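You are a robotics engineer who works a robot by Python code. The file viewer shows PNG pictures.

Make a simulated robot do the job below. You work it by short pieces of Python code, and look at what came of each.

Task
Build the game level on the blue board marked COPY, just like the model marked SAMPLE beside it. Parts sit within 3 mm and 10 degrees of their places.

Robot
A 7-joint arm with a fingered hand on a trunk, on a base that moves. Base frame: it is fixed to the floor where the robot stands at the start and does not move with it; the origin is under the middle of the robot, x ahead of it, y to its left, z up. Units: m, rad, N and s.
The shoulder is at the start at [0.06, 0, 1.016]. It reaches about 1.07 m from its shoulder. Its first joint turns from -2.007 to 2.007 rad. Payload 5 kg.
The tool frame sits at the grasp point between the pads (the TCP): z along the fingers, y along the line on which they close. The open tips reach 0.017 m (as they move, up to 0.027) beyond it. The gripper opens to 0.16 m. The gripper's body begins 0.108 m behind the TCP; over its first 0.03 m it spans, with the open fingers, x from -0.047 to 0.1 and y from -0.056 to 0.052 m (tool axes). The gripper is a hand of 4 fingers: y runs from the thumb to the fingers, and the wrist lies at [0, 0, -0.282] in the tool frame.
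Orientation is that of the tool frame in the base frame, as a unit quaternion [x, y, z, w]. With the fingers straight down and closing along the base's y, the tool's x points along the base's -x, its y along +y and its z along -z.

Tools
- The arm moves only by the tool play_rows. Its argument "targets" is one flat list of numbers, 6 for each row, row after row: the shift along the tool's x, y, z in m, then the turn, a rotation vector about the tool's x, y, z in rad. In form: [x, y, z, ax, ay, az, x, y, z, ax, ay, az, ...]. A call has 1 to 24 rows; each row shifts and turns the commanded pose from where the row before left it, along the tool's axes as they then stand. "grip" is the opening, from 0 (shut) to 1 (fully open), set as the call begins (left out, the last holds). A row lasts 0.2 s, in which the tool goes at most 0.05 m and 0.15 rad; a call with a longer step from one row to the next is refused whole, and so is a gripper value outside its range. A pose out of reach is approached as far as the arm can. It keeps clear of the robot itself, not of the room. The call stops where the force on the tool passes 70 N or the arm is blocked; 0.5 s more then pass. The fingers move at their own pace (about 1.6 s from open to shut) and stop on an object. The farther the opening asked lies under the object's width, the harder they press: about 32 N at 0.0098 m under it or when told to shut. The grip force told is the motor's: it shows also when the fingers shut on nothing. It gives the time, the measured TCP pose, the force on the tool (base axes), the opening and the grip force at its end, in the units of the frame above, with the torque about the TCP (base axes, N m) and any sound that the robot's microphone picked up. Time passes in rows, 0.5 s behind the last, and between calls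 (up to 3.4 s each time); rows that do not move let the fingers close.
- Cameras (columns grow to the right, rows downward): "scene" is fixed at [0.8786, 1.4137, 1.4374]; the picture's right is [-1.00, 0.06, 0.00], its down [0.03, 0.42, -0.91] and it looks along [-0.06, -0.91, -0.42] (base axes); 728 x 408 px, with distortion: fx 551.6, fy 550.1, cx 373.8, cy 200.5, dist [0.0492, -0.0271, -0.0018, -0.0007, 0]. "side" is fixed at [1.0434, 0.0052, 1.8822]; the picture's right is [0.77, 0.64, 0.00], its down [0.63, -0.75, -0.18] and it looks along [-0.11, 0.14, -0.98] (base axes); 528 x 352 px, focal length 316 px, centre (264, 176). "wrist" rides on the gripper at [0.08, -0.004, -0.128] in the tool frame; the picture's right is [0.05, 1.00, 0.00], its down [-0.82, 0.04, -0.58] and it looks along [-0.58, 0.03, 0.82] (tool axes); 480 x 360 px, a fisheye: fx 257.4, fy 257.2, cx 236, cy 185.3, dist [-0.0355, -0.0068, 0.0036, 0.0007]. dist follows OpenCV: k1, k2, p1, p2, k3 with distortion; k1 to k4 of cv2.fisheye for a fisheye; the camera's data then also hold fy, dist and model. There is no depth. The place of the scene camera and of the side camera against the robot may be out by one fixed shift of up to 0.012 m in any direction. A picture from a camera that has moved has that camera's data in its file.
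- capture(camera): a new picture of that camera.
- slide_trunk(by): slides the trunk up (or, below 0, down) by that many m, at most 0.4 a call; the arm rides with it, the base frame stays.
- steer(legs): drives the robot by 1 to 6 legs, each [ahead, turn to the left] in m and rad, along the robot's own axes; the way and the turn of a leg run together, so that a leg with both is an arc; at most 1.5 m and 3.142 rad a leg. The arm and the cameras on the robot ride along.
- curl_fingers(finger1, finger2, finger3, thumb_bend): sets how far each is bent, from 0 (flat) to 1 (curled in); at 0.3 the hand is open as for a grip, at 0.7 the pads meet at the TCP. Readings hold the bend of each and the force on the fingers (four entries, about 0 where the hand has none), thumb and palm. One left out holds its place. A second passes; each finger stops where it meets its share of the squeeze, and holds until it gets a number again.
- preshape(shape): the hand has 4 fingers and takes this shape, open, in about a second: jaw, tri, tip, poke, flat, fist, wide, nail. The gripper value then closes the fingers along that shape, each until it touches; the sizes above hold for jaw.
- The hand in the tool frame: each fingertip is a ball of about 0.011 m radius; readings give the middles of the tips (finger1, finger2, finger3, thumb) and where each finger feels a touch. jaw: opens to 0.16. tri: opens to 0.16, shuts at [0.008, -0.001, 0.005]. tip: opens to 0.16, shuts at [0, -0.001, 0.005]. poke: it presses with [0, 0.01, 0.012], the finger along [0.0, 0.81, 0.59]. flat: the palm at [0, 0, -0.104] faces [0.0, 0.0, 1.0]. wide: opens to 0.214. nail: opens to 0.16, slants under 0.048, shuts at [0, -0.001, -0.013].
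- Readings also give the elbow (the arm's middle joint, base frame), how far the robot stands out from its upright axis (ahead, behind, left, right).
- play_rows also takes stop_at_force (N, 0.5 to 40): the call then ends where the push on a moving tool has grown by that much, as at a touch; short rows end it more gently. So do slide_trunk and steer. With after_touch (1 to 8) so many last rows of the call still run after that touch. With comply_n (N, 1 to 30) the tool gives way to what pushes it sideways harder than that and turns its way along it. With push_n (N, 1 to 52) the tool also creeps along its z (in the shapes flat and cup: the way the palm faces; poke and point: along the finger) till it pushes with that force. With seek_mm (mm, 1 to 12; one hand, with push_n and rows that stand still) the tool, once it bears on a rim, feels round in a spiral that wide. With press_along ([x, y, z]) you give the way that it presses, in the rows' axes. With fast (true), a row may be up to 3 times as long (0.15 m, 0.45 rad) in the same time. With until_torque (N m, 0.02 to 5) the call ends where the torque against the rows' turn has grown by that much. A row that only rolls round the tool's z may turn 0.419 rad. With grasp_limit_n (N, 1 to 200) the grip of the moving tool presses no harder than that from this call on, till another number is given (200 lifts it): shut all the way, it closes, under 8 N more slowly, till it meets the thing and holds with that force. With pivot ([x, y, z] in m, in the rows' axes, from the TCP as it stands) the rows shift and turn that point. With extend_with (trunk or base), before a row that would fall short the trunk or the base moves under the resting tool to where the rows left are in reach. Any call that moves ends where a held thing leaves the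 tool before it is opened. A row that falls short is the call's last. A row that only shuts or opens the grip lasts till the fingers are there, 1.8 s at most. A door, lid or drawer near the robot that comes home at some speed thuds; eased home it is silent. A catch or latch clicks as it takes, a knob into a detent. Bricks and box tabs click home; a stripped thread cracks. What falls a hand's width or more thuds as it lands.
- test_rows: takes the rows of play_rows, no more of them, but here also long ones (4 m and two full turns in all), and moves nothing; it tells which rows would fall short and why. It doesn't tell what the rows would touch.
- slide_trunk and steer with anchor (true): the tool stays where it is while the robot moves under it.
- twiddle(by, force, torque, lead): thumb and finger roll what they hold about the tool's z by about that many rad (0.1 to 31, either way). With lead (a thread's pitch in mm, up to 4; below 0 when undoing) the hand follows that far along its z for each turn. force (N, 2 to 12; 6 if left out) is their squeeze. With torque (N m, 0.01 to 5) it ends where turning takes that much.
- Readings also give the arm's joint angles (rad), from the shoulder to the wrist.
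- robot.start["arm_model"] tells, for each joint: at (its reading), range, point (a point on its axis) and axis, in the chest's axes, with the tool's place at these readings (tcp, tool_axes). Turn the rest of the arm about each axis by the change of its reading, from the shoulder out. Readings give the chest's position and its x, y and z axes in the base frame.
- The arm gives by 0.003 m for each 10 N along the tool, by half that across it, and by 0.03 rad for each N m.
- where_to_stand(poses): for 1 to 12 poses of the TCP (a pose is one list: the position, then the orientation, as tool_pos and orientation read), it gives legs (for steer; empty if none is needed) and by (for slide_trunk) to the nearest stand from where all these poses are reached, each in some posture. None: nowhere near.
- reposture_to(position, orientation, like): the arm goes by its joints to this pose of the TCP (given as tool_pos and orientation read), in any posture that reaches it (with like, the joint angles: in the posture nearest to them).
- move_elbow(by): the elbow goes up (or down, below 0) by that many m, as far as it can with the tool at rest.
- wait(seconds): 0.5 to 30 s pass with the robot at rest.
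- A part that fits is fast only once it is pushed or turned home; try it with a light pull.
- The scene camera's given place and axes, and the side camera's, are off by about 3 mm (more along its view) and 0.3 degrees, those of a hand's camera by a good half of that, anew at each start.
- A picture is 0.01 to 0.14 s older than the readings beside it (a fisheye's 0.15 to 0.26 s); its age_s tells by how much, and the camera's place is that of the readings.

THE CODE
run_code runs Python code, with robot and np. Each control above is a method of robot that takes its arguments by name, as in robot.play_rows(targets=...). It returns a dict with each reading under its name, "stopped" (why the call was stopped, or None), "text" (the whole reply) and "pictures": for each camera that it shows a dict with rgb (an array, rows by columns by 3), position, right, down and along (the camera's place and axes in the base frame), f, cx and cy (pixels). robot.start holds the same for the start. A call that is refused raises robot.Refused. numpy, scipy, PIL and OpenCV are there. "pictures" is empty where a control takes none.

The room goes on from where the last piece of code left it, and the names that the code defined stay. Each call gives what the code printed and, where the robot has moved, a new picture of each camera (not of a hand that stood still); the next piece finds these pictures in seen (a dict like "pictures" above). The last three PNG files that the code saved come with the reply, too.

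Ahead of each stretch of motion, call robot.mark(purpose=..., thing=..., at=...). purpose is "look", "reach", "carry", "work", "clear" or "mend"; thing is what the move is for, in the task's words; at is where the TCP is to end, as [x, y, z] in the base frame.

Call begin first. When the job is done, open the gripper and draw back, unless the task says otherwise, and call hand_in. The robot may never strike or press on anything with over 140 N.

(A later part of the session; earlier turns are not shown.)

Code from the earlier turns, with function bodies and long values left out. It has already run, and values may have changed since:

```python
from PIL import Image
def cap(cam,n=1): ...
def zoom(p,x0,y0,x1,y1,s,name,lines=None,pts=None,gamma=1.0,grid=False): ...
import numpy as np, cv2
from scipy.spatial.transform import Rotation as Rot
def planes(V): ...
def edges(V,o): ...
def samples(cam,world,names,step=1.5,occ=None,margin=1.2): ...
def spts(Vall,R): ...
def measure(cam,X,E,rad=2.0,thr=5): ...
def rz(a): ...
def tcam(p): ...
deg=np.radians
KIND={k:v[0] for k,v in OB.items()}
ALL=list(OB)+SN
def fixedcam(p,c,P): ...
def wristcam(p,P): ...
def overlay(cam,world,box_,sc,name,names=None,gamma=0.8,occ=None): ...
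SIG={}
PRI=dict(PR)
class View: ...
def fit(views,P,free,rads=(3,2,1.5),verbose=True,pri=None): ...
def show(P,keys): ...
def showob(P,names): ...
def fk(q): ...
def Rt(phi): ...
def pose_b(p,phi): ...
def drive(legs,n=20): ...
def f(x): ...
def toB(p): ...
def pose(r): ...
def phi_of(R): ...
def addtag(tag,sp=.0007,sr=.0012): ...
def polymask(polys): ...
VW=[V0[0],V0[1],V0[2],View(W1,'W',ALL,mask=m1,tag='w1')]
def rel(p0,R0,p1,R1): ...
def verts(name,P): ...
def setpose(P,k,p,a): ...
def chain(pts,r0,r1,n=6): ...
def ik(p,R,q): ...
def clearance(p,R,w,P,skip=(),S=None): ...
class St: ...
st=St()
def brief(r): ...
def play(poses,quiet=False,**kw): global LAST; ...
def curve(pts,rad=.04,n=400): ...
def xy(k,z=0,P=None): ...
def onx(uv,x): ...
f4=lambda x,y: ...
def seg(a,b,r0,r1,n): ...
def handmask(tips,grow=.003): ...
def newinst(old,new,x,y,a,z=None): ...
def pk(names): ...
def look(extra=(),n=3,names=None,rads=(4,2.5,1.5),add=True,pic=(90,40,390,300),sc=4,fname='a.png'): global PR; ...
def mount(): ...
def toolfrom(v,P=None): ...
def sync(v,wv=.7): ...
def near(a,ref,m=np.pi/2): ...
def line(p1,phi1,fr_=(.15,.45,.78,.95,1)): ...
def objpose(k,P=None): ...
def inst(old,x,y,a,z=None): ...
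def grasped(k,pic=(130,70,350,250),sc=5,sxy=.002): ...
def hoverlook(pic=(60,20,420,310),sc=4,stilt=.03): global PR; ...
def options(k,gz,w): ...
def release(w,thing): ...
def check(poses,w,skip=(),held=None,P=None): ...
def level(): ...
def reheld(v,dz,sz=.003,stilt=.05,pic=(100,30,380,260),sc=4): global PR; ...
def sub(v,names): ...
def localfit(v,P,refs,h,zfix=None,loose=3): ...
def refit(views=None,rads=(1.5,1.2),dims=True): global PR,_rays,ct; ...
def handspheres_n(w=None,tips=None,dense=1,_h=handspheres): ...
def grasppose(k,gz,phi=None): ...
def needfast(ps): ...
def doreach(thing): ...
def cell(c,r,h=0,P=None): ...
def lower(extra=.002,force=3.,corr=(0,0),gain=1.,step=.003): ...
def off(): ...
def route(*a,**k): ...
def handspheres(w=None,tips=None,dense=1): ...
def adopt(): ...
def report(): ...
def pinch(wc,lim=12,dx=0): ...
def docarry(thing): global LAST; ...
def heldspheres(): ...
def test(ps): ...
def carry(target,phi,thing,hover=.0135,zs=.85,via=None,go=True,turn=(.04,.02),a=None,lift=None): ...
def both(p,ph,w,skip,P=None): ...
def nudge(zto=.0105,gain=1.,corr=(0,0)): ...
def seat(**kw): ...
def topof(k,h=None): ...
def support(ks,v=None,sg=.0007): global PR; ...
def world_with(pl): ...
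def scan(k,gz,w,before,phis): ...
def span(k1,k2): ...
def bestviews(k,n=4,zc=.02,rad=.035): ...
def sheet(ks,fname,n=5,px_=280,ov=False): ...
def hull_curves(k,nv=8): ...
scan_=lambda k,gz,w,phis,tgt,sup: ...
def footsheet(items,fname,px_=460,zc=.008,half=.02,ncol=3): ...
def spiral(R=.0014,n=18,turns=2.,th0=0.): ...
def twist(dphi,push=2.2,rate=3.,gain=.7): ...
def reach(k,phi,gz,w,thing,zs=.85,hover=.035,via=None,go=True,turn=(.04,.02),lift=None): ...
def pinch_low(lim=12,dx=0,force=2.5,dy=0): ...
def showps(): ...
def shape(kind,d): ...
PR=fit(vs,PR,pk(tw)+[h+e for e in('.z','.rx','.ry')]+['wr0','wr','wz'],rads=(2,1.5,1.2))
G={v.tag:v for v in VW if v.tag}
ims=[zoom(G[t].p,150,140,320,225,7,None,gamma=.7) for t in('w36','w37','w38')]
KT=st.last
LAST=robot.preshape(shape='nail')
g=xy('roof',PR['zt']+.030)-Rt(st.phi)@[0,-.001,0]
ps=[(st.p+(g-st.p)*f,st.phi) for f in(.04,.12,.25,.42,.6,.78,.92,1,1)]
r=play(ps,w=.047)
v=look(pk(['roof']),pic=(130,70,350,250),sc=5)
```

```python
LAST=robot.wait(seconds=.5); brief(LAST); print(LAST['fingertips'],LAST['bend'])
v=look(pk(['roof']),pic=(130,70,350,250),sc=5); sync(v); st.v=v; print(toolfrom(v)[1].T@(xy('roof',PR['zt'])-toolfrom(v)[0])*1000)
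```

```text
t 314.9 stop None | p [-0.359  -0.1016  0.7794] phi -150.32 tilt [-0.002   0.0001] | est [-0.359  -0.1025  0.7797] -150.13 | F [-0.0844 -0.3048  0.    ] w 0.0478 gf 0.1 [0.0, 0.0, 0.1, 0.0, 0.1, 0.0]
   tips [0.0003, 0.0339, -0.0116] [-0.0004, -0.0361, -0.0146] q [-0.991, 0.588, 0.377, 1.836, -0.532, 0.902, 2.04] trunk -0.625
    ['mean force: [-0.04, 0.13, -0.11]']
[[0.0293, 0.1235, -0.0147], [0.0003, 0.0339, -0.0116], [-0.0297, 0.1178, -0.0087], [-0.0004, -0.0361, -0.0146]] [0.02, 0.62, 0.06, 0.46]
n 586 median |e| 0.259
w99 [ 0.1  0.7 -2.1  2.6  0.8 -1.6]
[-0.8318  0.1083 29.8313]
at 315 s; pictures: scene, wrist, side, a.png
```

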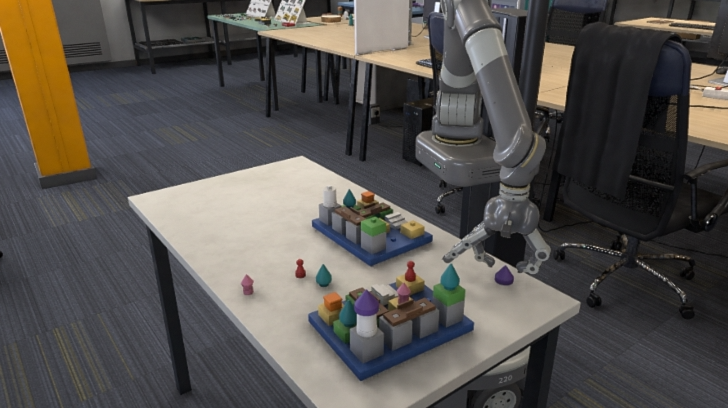

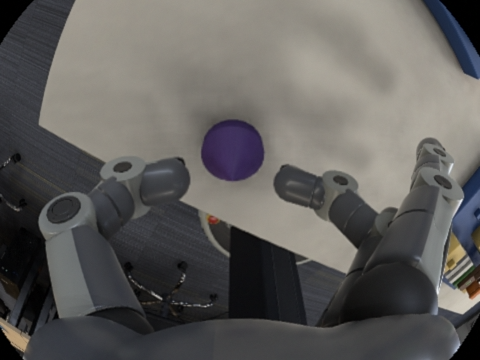

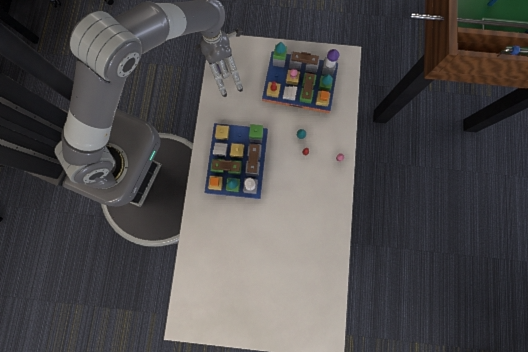

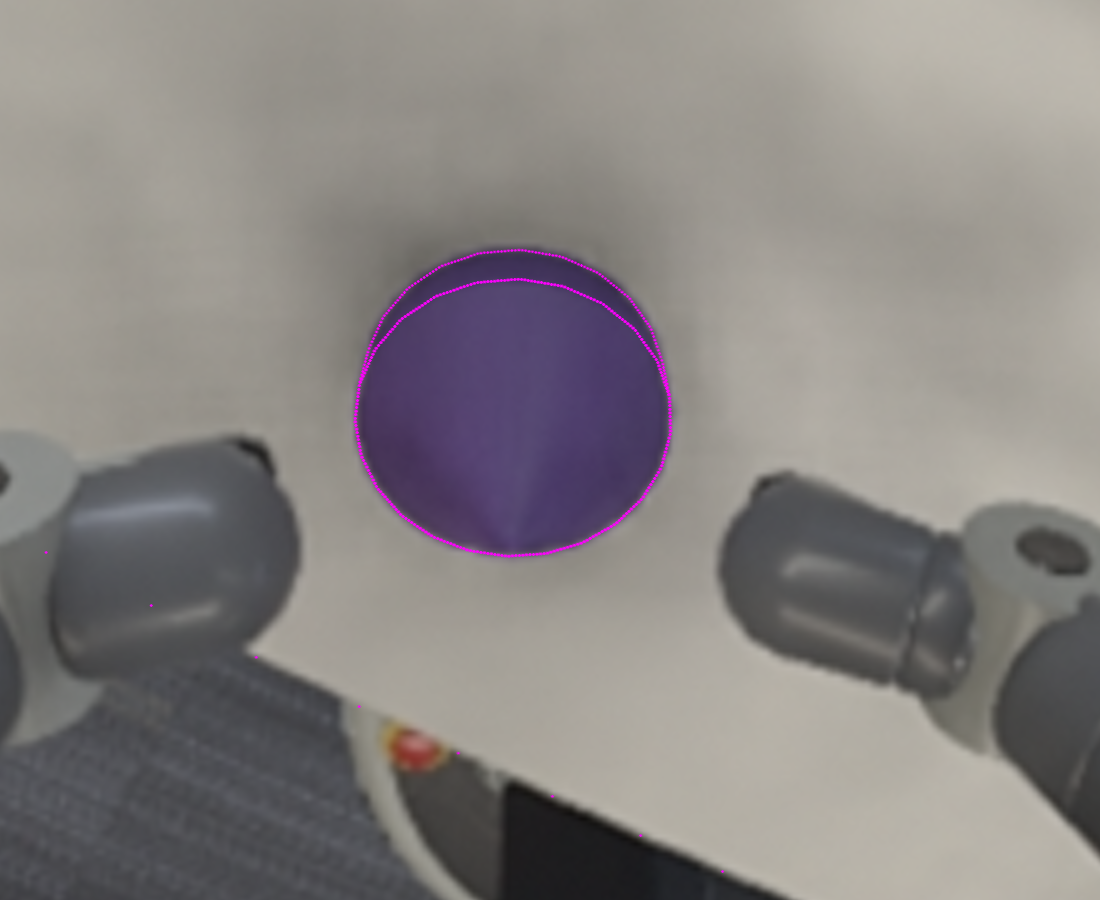

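```python
ims=[]
for t in('w37','w38','w39','w40','w35'):
    im=zoom(G[t].p,340,90,480,240,2.1,None); cv2.putText(im,t,(2,14),0,.5,(255,0,0)); ims.append(im)
Image.fromarray(np.hstack(ims)).save('a.png')
```

```text
at 315 s; pictures: a.png
```

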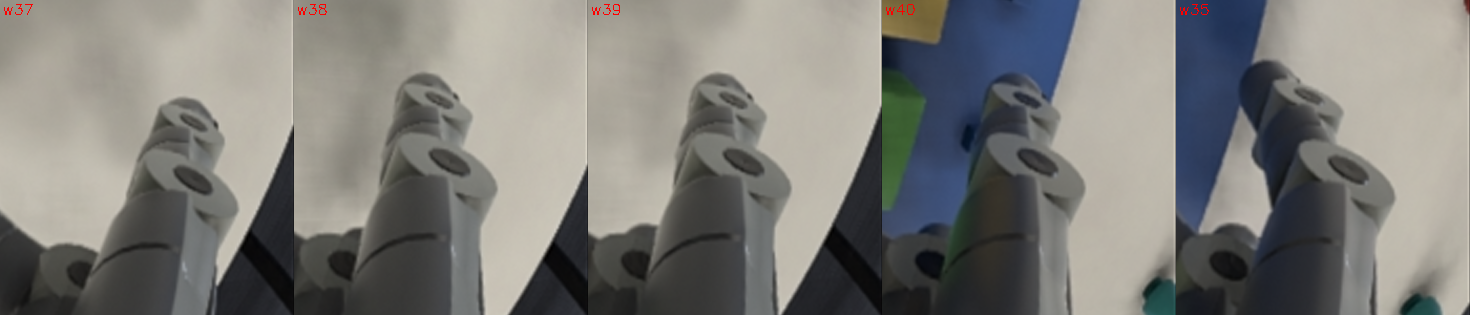

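```python
TILT=[0.]
def Rt(phi): return rz(phi)@np.array([[0,-1,0],[-1,0,0],[0,0,-1.]])@Rot.from_rotvec([TILT[0],0,0]).as_matrix()
TILT[0]=deg(-2.5)
mid=np.array([0,-.0011,-.013]); c=xy('roof',PR['zt']+.013); g=c-Rt(st.phi)@mid; print(g,st.p)
ps=[(np.r_[st.p[:2]+(g-st.p)[:2]*f,z+PR['zt']],st.phi) for f,z in((.7,.025),(1,.019),(1,.013),(1,.008),(1,.004),(1,.002),(1,.0),(1,-.0015))]
r=play(ps,stop_at_force=2.); print(r['fingertips'],r['finger forces'],r.get('touch'))
v=look(pk(['roof']),pic=(130,90,350,250),sc=5); sync(v); st.v=v; print(toolfrom(v)[1].T@(xy('roof',PR['zt'])-toolfrom(v)[0])*1000)
```

```text
[-0.3576 -0.1025  0.7501] [-0.3594 -0.1026  0.7798]
t 317.5 stop stopped in row 8: the force on the tool changed by as much as was asked; the commanded pose now lies on the row's line, as far along as the tool got | p [-0.3574 -0.103   0.7507] phi -149.65 tilt [-0.0031  0.0051] | est [-0.3574 -0.103   0.7507] -149.65 | F [1.2762 0.1059 0.8   ] w 0.0477 gf 0.1 [0.1, 0.0, 0.0, 0.1, 1.6, 0.0]
   tips [0.0003, 0.0339, -0.0116] [-0.0004, -0.0361, -0.0146] q [-1.028, 0.648, 0.354, 1.829, -0.59, 0.871, 2.108] trunk -0.625
    ['touch: [-, -, -, [-0.0001, -0.037, -0.0021]]', "joints allow a turn about the tool's z of: [1.571, -5.411]", "stopped in row 8: the force on the tool changed by as much as was asked; the commanded pose now lies on the row's line, as far along as the tool got"]
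[[0.0293, 0.1235, -0.0147], [0.0003, 0.0339, -0.0116], [-0.03, 0.1187, -0.0104], [-0.0004, -0.0361, -0.0146]] [0.1, 0.0, 0.0, 0.1, 1.6, 0.0] [None, None, None, [-0.0001, -0.037, -0.0021]]
n 534 median |e| 0.276
w100 [-0.3 -0.3 -0.2  0.1 -0.7  0.2]
[ 0.0374 -1.041  -1.3405]
at 317 s; pictures: scene, wrist, side, a.png
```

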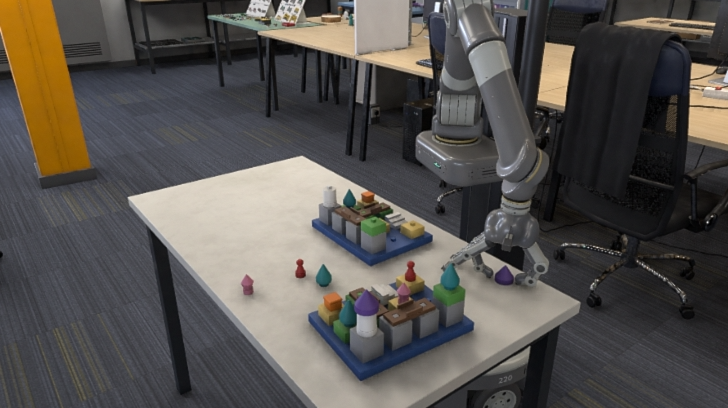

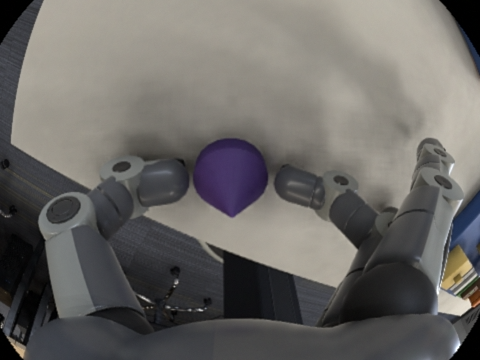

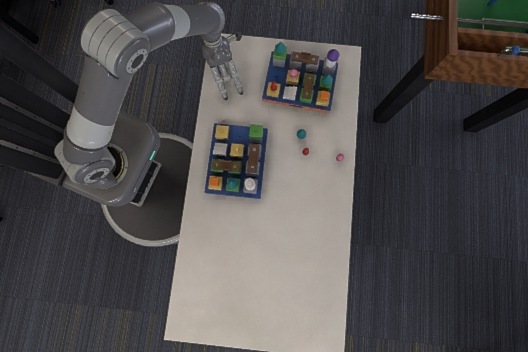

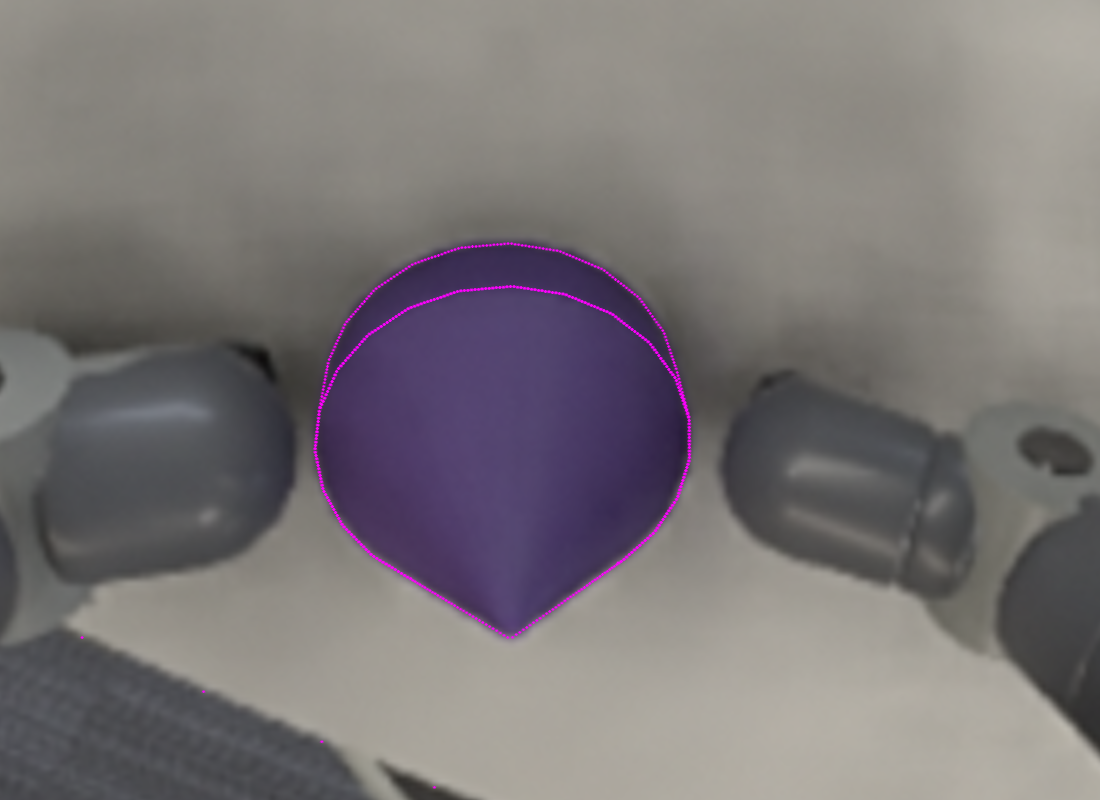

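```python
r=play([(st.p,st.phi)],w=0,grasp_limit_n=8); print(r['fingertips'],r.get('touch'))
st.k='roof'; grasped('roof',pic=(150,110,320,240),sc=7)
```

```text
t 318.8 stop None | p [-0.3568 -0.1006  0.7498] phi -149.74 tilt [ 0.0028 -0.0011] | est [-0.3573 -0.103   0.7493] -149.67 | F [1.9458 1.1017 4.2   ] w 0.0366 gf 7.6 [1.9, 6.9, 0.8, 0.1, 7.8, 0.0]
   tips [0.0007, 0.0275, -0.0118] [0.0, -0.0321, -0.0142] q [-1.037, 0.648, 0.347, 1.826, -0.6, 0.88, 2.114] trunk -0.625
    ['mean force: [0.09, -0.1, 1.86]', 'touch: [[0.0303, 0.1105, 0.0053], [-0.0004, 0.0195, -0.011], [-0.0297, 0.1107, 0.0064], [0.0, -0.0228, -0.0103]]', "joints allow a turn about the tool's z of: [1.571, -5.411]"]
[[0.0302, 0.1107, -0.004], [0.0007, 0.0275, -0.0118], [-0.0307, 0.112, -0.0039], [0.0, -0.0321, -0.0142]] [[0.0303, 0.1105, 0.0053], [-0.0004, 0.0195, -0.011], [-0.0297, 0.1107, 0.0064], [0.0, -0.0228, -0.0103]]
n 472 median |e| 0.363
w101 [-2.4 -0.4 -1.7 -0.7  4.5 -0.1]
moved by pinch [-1.4441  0.4432] 0.0 deg in tool [-0.1262 -0.8635 -1.5244] da 149.7
at 319 s; pictures: scene, wrist, side, a.png
```

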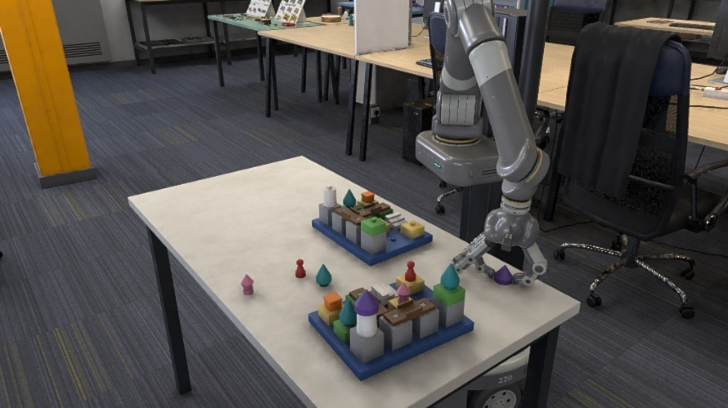

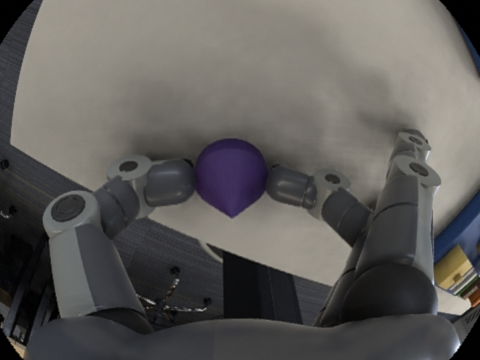

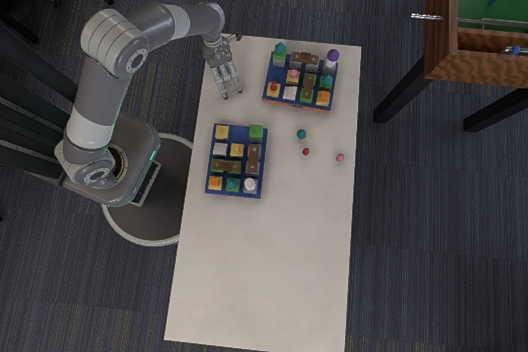

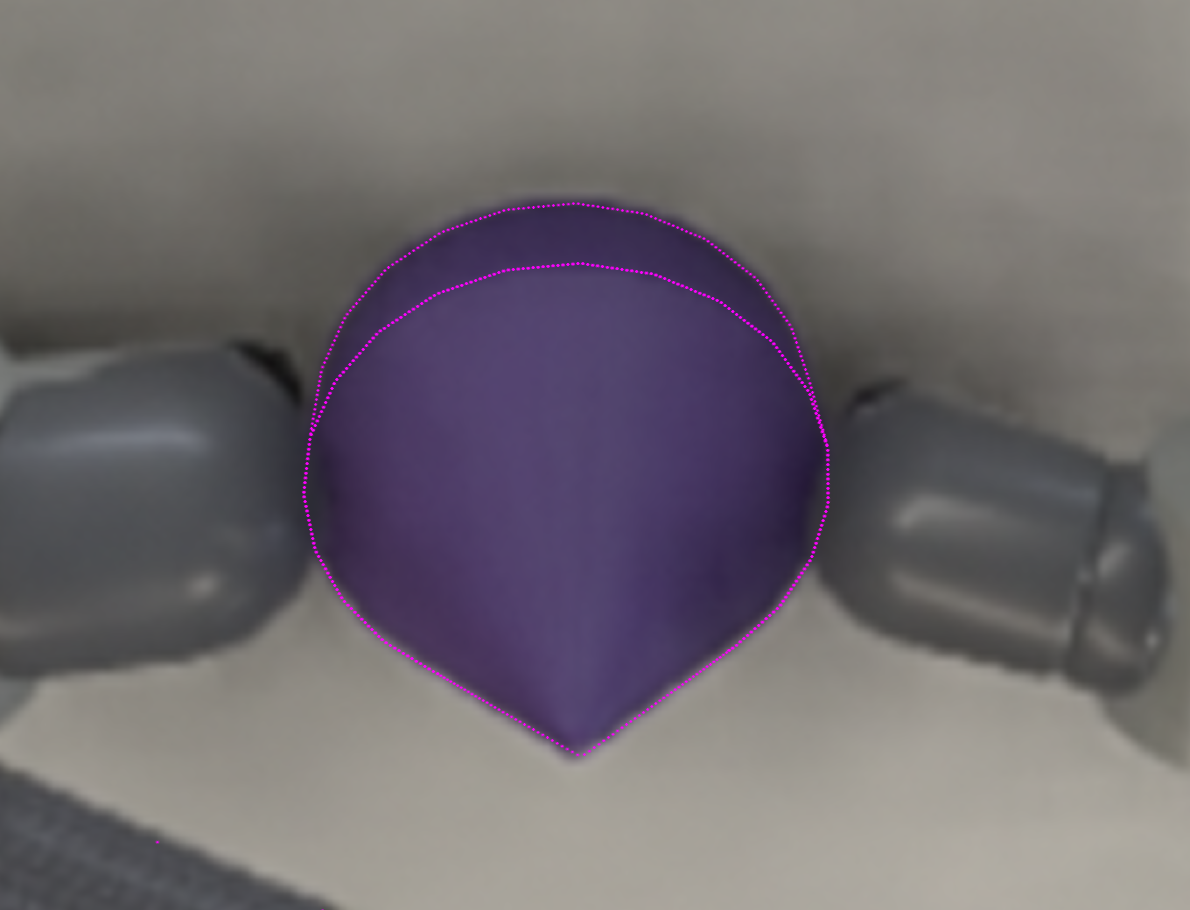

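```python
h=st.held; rk=['roof',h]
vs=[View(v.p,v.c,v.names,v.present,mask=v.mask,tag=v.tag) for v in VW if v.tag in('w92','w93','w97','w99','w100')]
tags=[v.tag+'.%d'%i for v in vs for i in range(6)]
for k in('fr','fz0','fz1'): SIG[k]=.001
P2=fit(vs,PR,pk(['roof'])+tags+['fr','fz0','fz1'],rads=(2,1.5,1.2)); show(P2,['fr','fz0','fz1']); print({k:round(fit.sd[k]*1000,2) for k in('fr','fz0','fz1')})
for v in vs[2:]: print(v.tag,toolfrom(v,P2)[0],G2.meas[0] if (G2:=[u for u in VW if u.tag==v.tag][0]) else 0)
PRI['fr']=.021; SIG['fr']=.00005; v=VW[-1]; vs.append(v); tags+=[v.tag+'.%d'%i for i in range(6)]
PR=fit(vs,PR,pk(rk)+tags+['fr','fz0','fz1'],rads=(2,1.5,1.2)); show(PR,['fr','fz0','fz1'])
for u in vs[2:]: print(u.tag,toolfrom(u)[0])
st.v=v; adopt(); print(st.int*1000,np.degrees(st.da))
overlay(v.cam(PR),{h:verts(h,PR)},(180,125,285,230),9,'a.png')
```

```text
n 3343 median |e| 0.252
fr=20.7  fz0=11.1  fz1=40.6
{'fr': np.float64(0.03), 'fz0': np.float64(0.12), 'fz1': np.float64(0.18)}
w97 [-0.3578 -0.1027  0.8264] [-0.3587 -0.1031  0.8256]
w99 [-0.3594 -0.1027  0.7802] [-0.359  -0.1016  0.7794]
w100 [-0.3581 -0.1027  0.7494] [-0.3574 -0.103   0.7507]
n 3782 median |e| 0.267
fr=20.8  fz0=10.8  fz1=40.6
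w97 [-0.3577 -0.1026  0.8265]
w99 [-0.3594 -0.1026  0.7803]
w100 [-0.3581 -0.1025  0.7494]
w101 [-0.3587 -0.1026  0.749 ]
[-0.0184 -0.8684 -1.0885] 149.6892017360647
at 319 s; pictures: a.png
```

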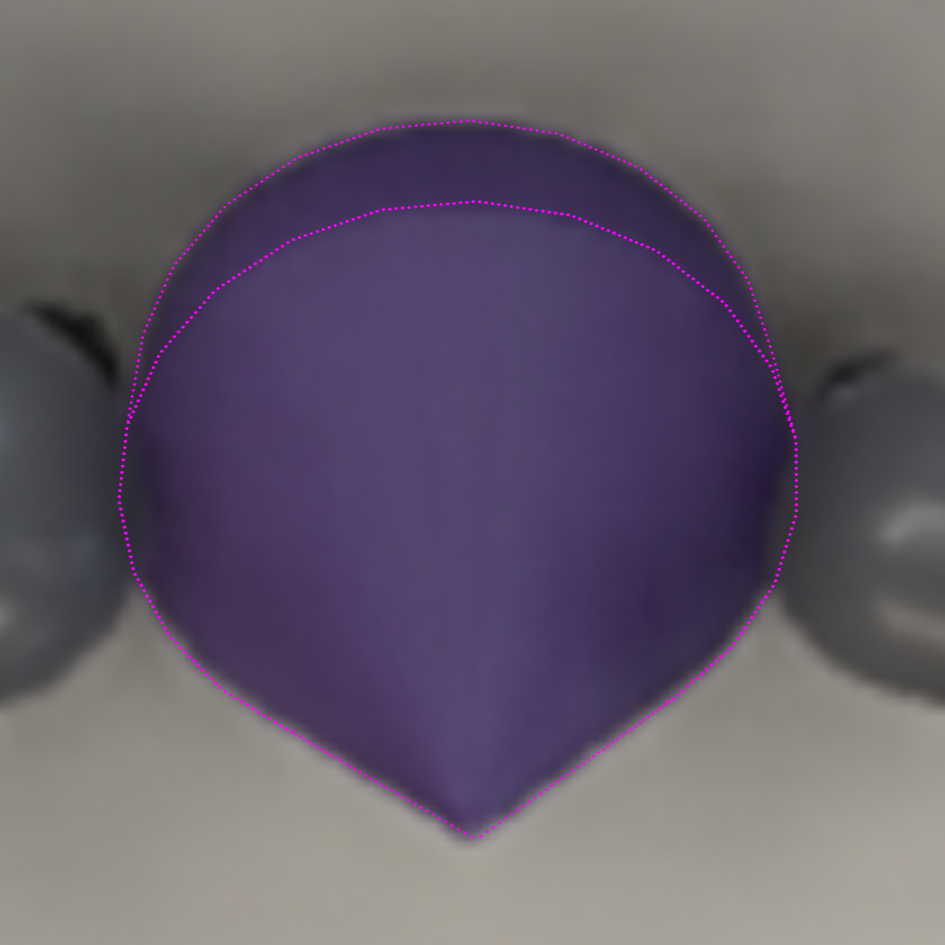

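```python
t=topof(KT,.046); print(t)
carry(t,-150,'roof',zs=.905,go=False,via=[np.array([-.1,-.015,.90])],lift=.835); test(st.ps); showps()
```

```text
[0.0914 0.0649 0.8655]
20 rows; clear mm: 74 75 81 93 89 71 41 27 27 33 52 35 20 22 30 26 13 6:tower_93 6:tower_93 6:tower_93
phi -150.0 a -0.3107982639353087
at the seat:  -150: 11 tower_93 / 2 tower_93
every row is in reach
fingertips at the last pose, as now bent (base frame): [[1.021, 0.065, 0.887], [0.933, 0.076, 0.891], [0.995, 0.011, 0.887], [0.879, 0.102, 0.89]]
[[  -0.358   -0.103    0.76  -149.689]
 [  -0.358   -0.103    0.778 -149.689]
 [  -0.358   -0.103    0.804 -149.69 ]
 [  -0.343   -0.098    0.834 -149.701]
 [  -0.307   -0.085    0.848 -149.726]
 [  -0.269   -0.072    0.857 -149.755]
 [  -0.231   -0.059    0.867 -149.785]
 [  -0.193   -0.046    0.877 -149.814]
 [  -0.154   -0.034    0.886 -149.843]
 [  -0.116   -0.02     0.895 -149.872]
 [  -0.078   -0.006    0.9   -149.902]
 [  -0.04     0.01     0.902 -149.931]
 [  -0.001    0.026    0.903 -149.96 ]
 [   0.034    0.041    0.903 -149.986]
 [   0.063    0.053    0.904 -149.997]
 [   0.083    0.062    0.898 -150.   ]
 [   0.091    0.065    0.886 -150.   ]
 [   0.092    0.065    0.878 -150.   ]
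 [   0.092    0.065    0.878 -150.   ]
 [   0.092    0.065    0.878 -150.   ]]
at 319 s; pictures: scene, wrist, side
```

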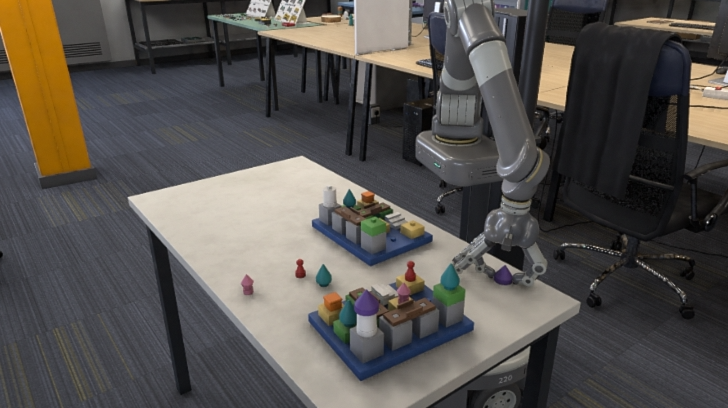

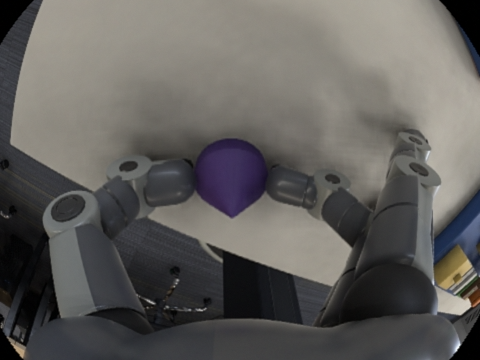

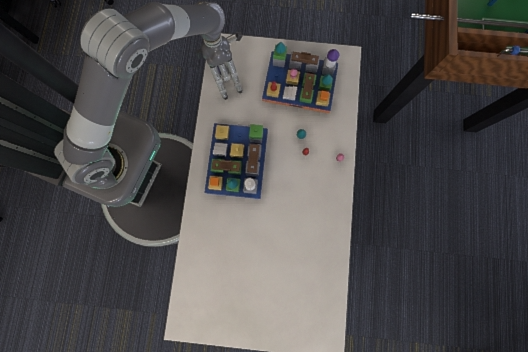

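```python
robot.mark(purpose='carry',thing='roof',at=toB(st.g)); Wa=VW[-1].p
r=play([(st.p+[0,0,z],st.phi) for z in(.004,.009,.012,.012,.012)]); print(r['fingertips'])
Wb=cap('wrist',4)
Image.fromarray(np.hstack([zoom(Wa,170,125,295,230,5.6,None),zoom(Wb,170,125,295,230,5.6,None)])).save('b.png')
st.v=hoverlook(pic=(150,110,320,240),sc=6)
```

```text
t 319.9 stop None | p [-0.3563 -0.1023  0.7591] phi -149.91 tilt [-0.0051  0.0012] | est [-0.3581 -0.1027  0.7609] -149.69 | F [-0.3606  0.0014  0.6   ] w 0.0366 gf 8.0 [0.0, 6.9, 0.0, 0.0, 7.0, 0.0]
   tips [0.0003, 0.0296, -0.0123] [0.0001, -0.032, -0.0139] q [-1.028, 0.63, 0.356, 1.826, -0.59, 0.897, 2.096] trunk -0.625
    ['mean force: [0.05, 0.36, -0.22]', 'touch: [-, [0.0003, 0.0216, -0.0109], -, [-0.0007, -0.0204, -0.0118]]', "joints allow a turn about the tool's z of: [1.571, -5.411]"]
[[0.0296, 0.1053, -0.0004], [0.0003, 0.0296, -0.0123], [-0.0305, 0.1014, 0.003], [0.0001, -0.032, -0.0139]]
n 280 median |e| 0.231
n 232 median |e| 0.248
w102 [-0.7 -0.5  0.1  0.5 -0.2 -1.6] held - predicted [ 0.27  0.22 -0.53] da 0.0 tilt deg [1.2 0. ]
held - target [-449.28 -167.93 -104.91] yaw 0.3
at 320 s; pictures: scene, wrist, side, b.png, a.png
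```

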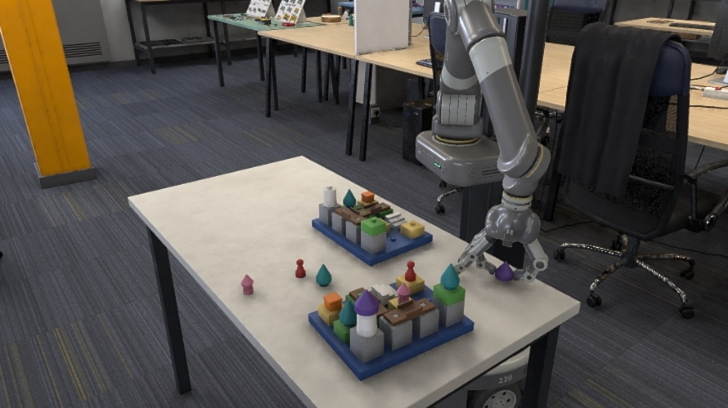

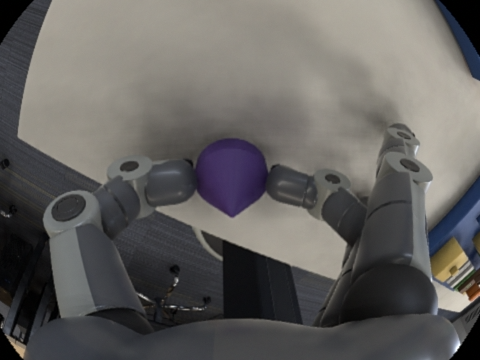

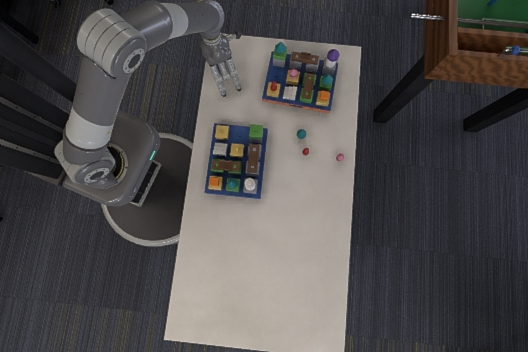

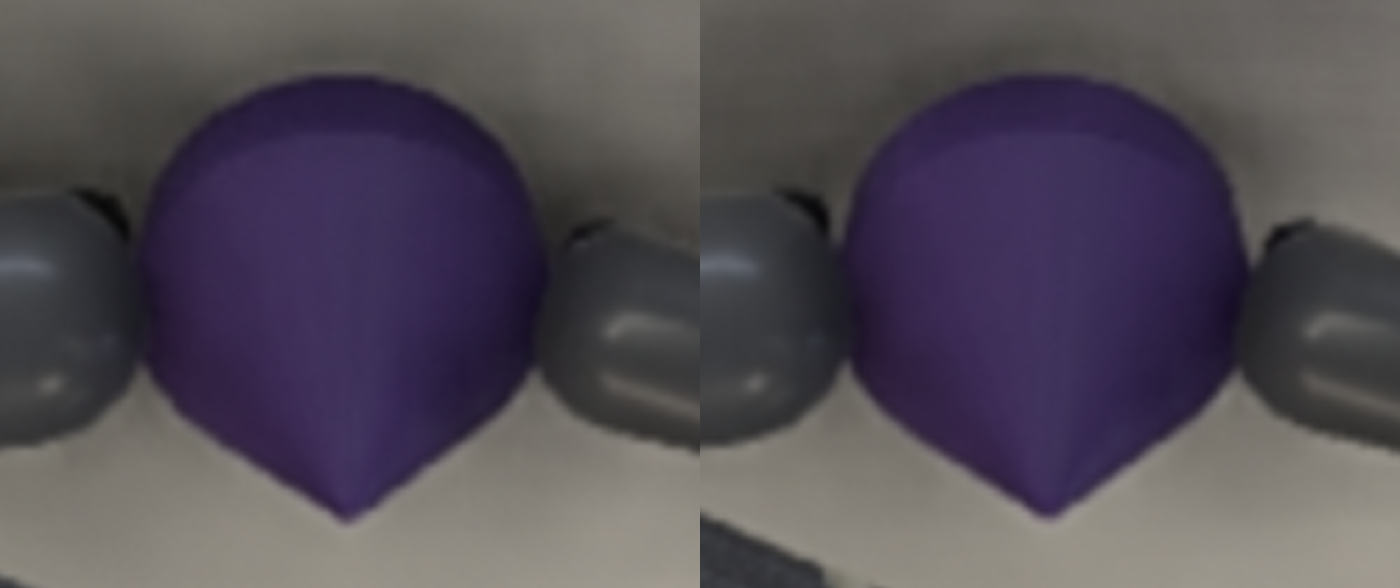

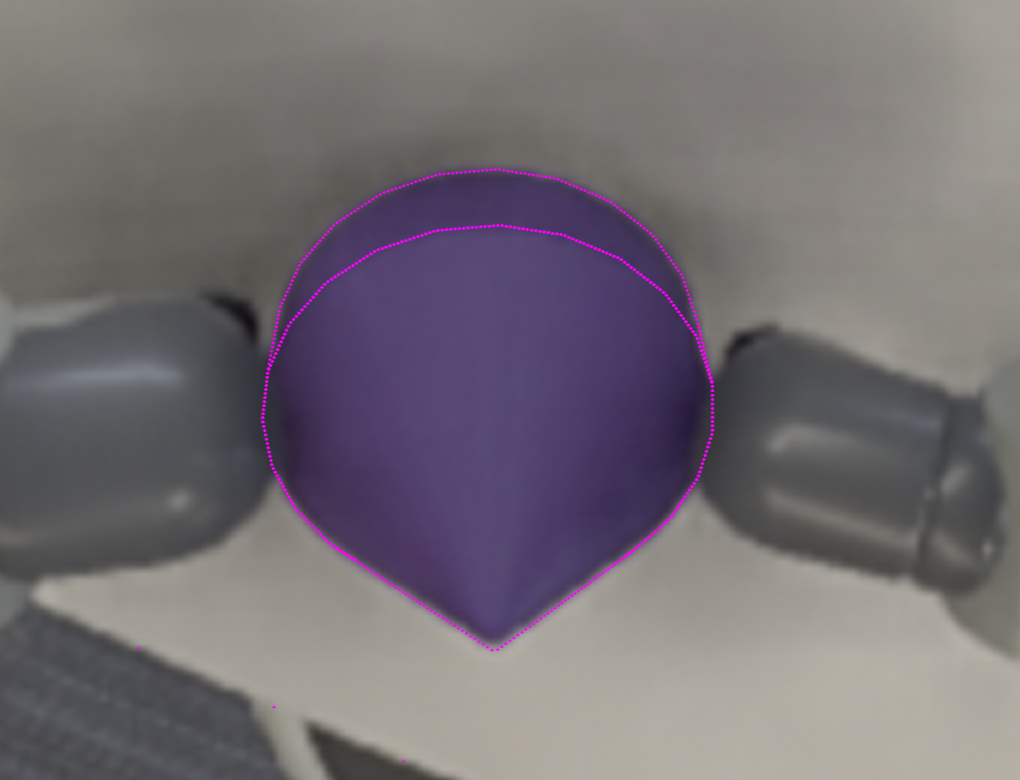

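```python
carry(t,-150,'roof',zs=.905,via=[np.array([-.1,-.015,.90])],lift=.835)
support([KT],sg=.0005); t=topof(KT,.046); st.target=(t,st.target[1]); print(off()*1000)
overlay(st.v.cam(PR),{k:verts(k,PR) for k in ALL},(175,85,295,230),7,'b.png')
```

```text
20 rows; clear mm: 75 78 86 97 85 59 40 26 28 36 52 33 20 23 30 26 13 6:tower_93 6:tower_93 6:tower_93
phi -150.0 a -0.3107982639353087
at the seat:  -150: 11 tower_93 / 2 tower_93
t 324.0 stop None | p [0.0938 0.0613 0.8796] phi -150.26 tilt [-0.0012 -0.0049] | est [0.0938 0.0613 0.8796] -150.26 | F [ 0.1402  0.3877 -0.7   ] w 0.0365 gf 8.1 [0.0, 6.3, 0.0, 0.0, 6.3, 0.0]
   tips [0.0, 0.0279, -0.0123] [0.0001, -0.032, -0.0139] q [-0.239, 0.22, 0.082, 2.056, -0.342, 0.99, 0.86] trunk -0.625
    ['mean force: [-0.06, 0.06, -0.88]', 'touch: [-, [-0.0004, 0.0205, -0.011], -, [-0.0004, -0.0217, -0.0108]]', "joints allow a turn about the tool's z of: [2.269, -4.014]"]
idle [0.0296, 0.1053, -0.0004]
n 2687 median |e| 0.322
n 205 median |e| 0.177
w103 [-0.2  0.3  0.1  0.1  0.3 -1.7] held - predicted [ 0.17  0.5  -0.69] da 0.0 tilt deg [ 1.5 -1.1]
held - target [ 2.3  -3.57 13.83] yaw -0.2
n 203 median |e| 0.524
tower_93 moved [ 0.43 -0.31  0.  ] yaw 2.8 sd [np.float64(0.07), np.float64(0.06)]
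[ 1.8639 -3.2653 13.827 ]
at 325 s; pictures: scene, wrist, side, a.png, b.png
```

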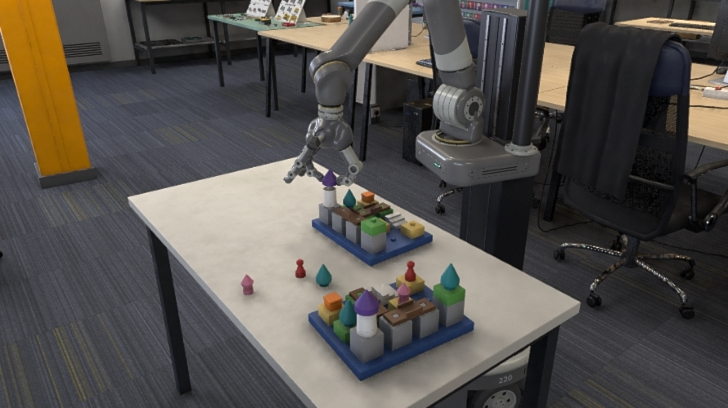

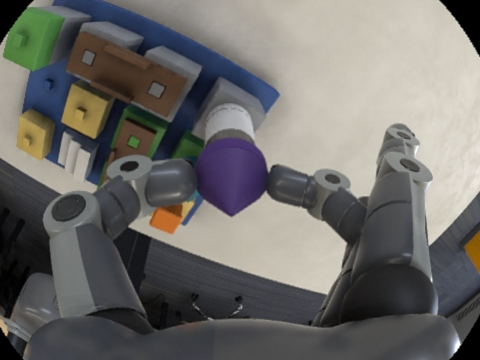

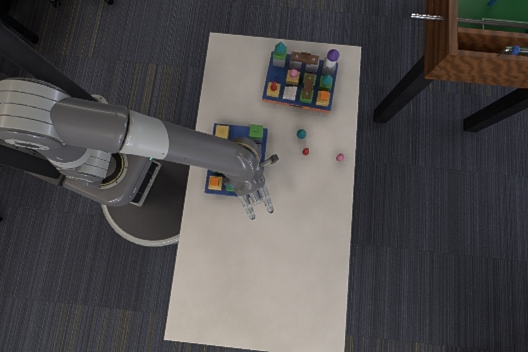

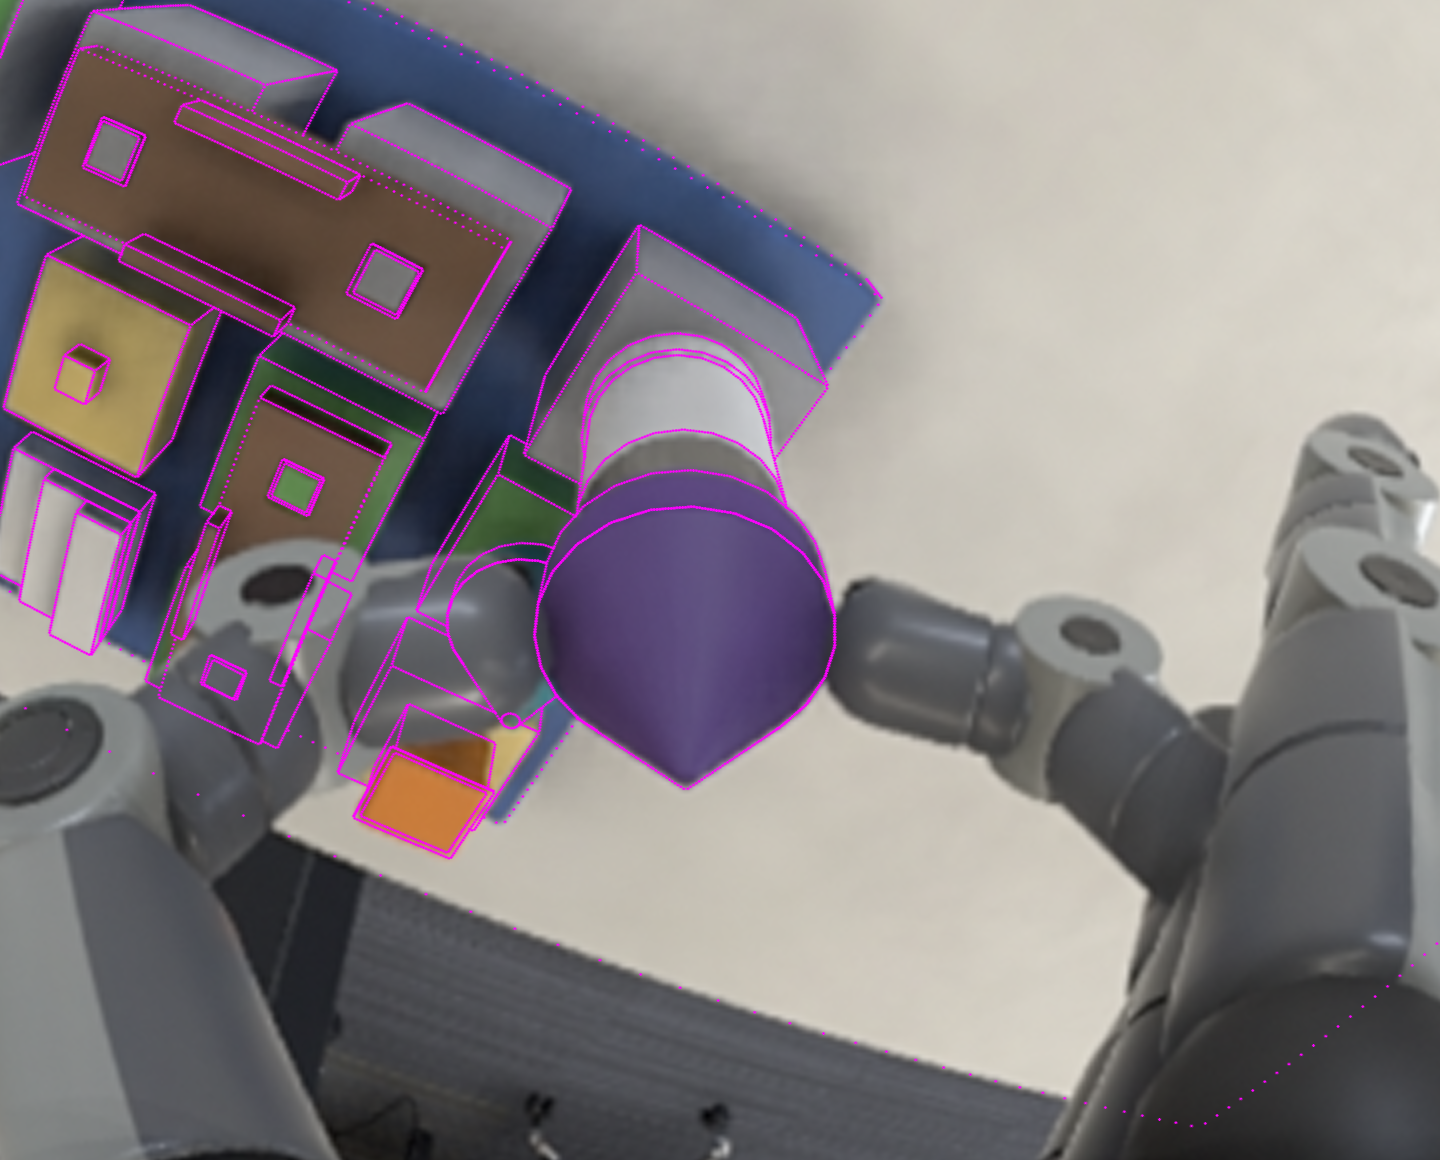

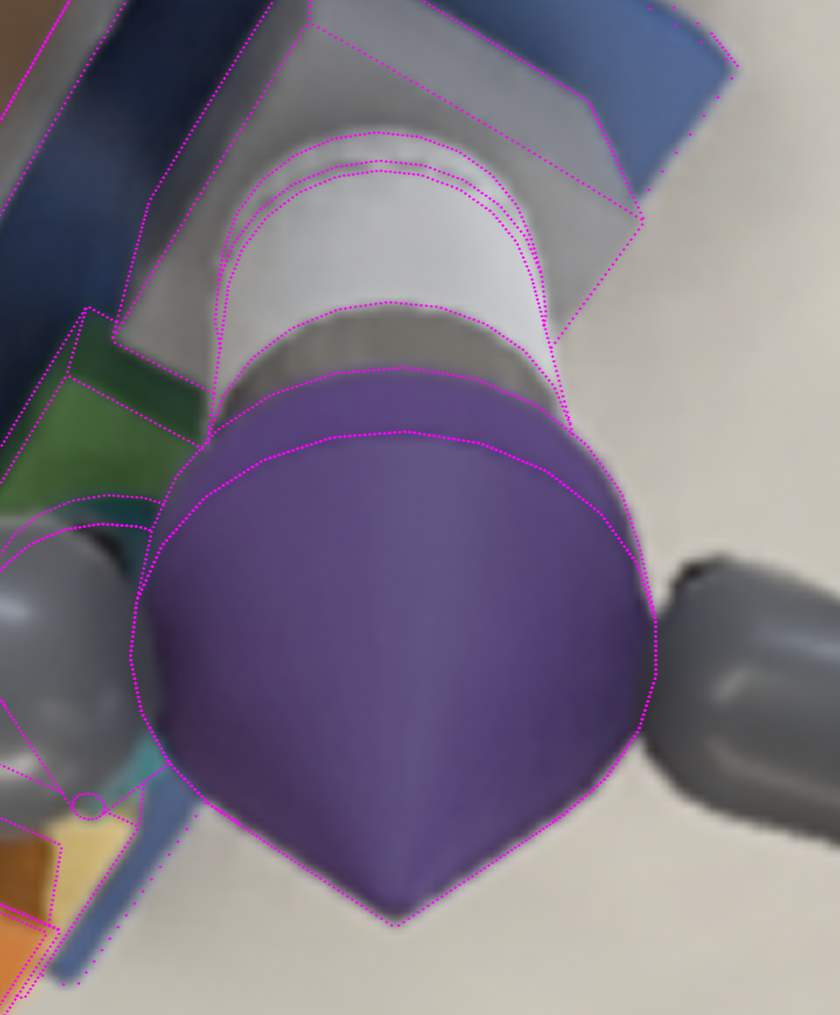

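```python
PR[KT+'.a']=PRI[KT+'.a']; SIG[KT+'.a']=.005; SIG['wz']=.002; SIG['wr']=SIG['wr0']=.0005
Sv=View(cap('scene',8),'S',[KT],ALL); 
v2=View(st.v.p,'W',[KT],ALL,mask=st.v.mask,tag=st.v.tag)
P2=fit([v2],PR,pk([KT])+['wz','wr','wr0'],rads=(2,1.5,1.2)); show(P2,['wz','wr','wr0']); print((objpose(KT,P2)[0]-topof('S1_44'))*1000,{k:round(x*1000,2) for k,x in fit.sd.items()})
overlay(st.v.cam(P2),{k:verts(k,P2) for k in ALL},(190,95,270,160),12,'a.png')
overlay(Sv.cam(P2),{k:verts(k,P2) for k in ALL},(305,160,360,235),13,'b.png')
overlay(Sv.cam(P2),{k:verts(k,P2) for k in ALL},(340,280,395,365),12,'c.png'); print(np.concatenate(verts('s_roof32',P2))[:,2].min()-np.concatenate(verts('s_tower32',P2))[:,2].min())
```

```text
n 188 median |e| 0.216
wz=47.3  wr=16.9  wr0=18.0
[ 0.4974 -0.14    0.    ] {'tower_93.x': np.float64(0.09), 'tower_93.y': np.float64(0.12), 'tower_93.a': np.float64(4.95), 'wz': np.float64(0.35), 'wr': np.float64(0.1), 'wr0': np.float64(0.11)}
0.04733555237573461
at 325 s; pictures: a.png, b.png, c.png
```

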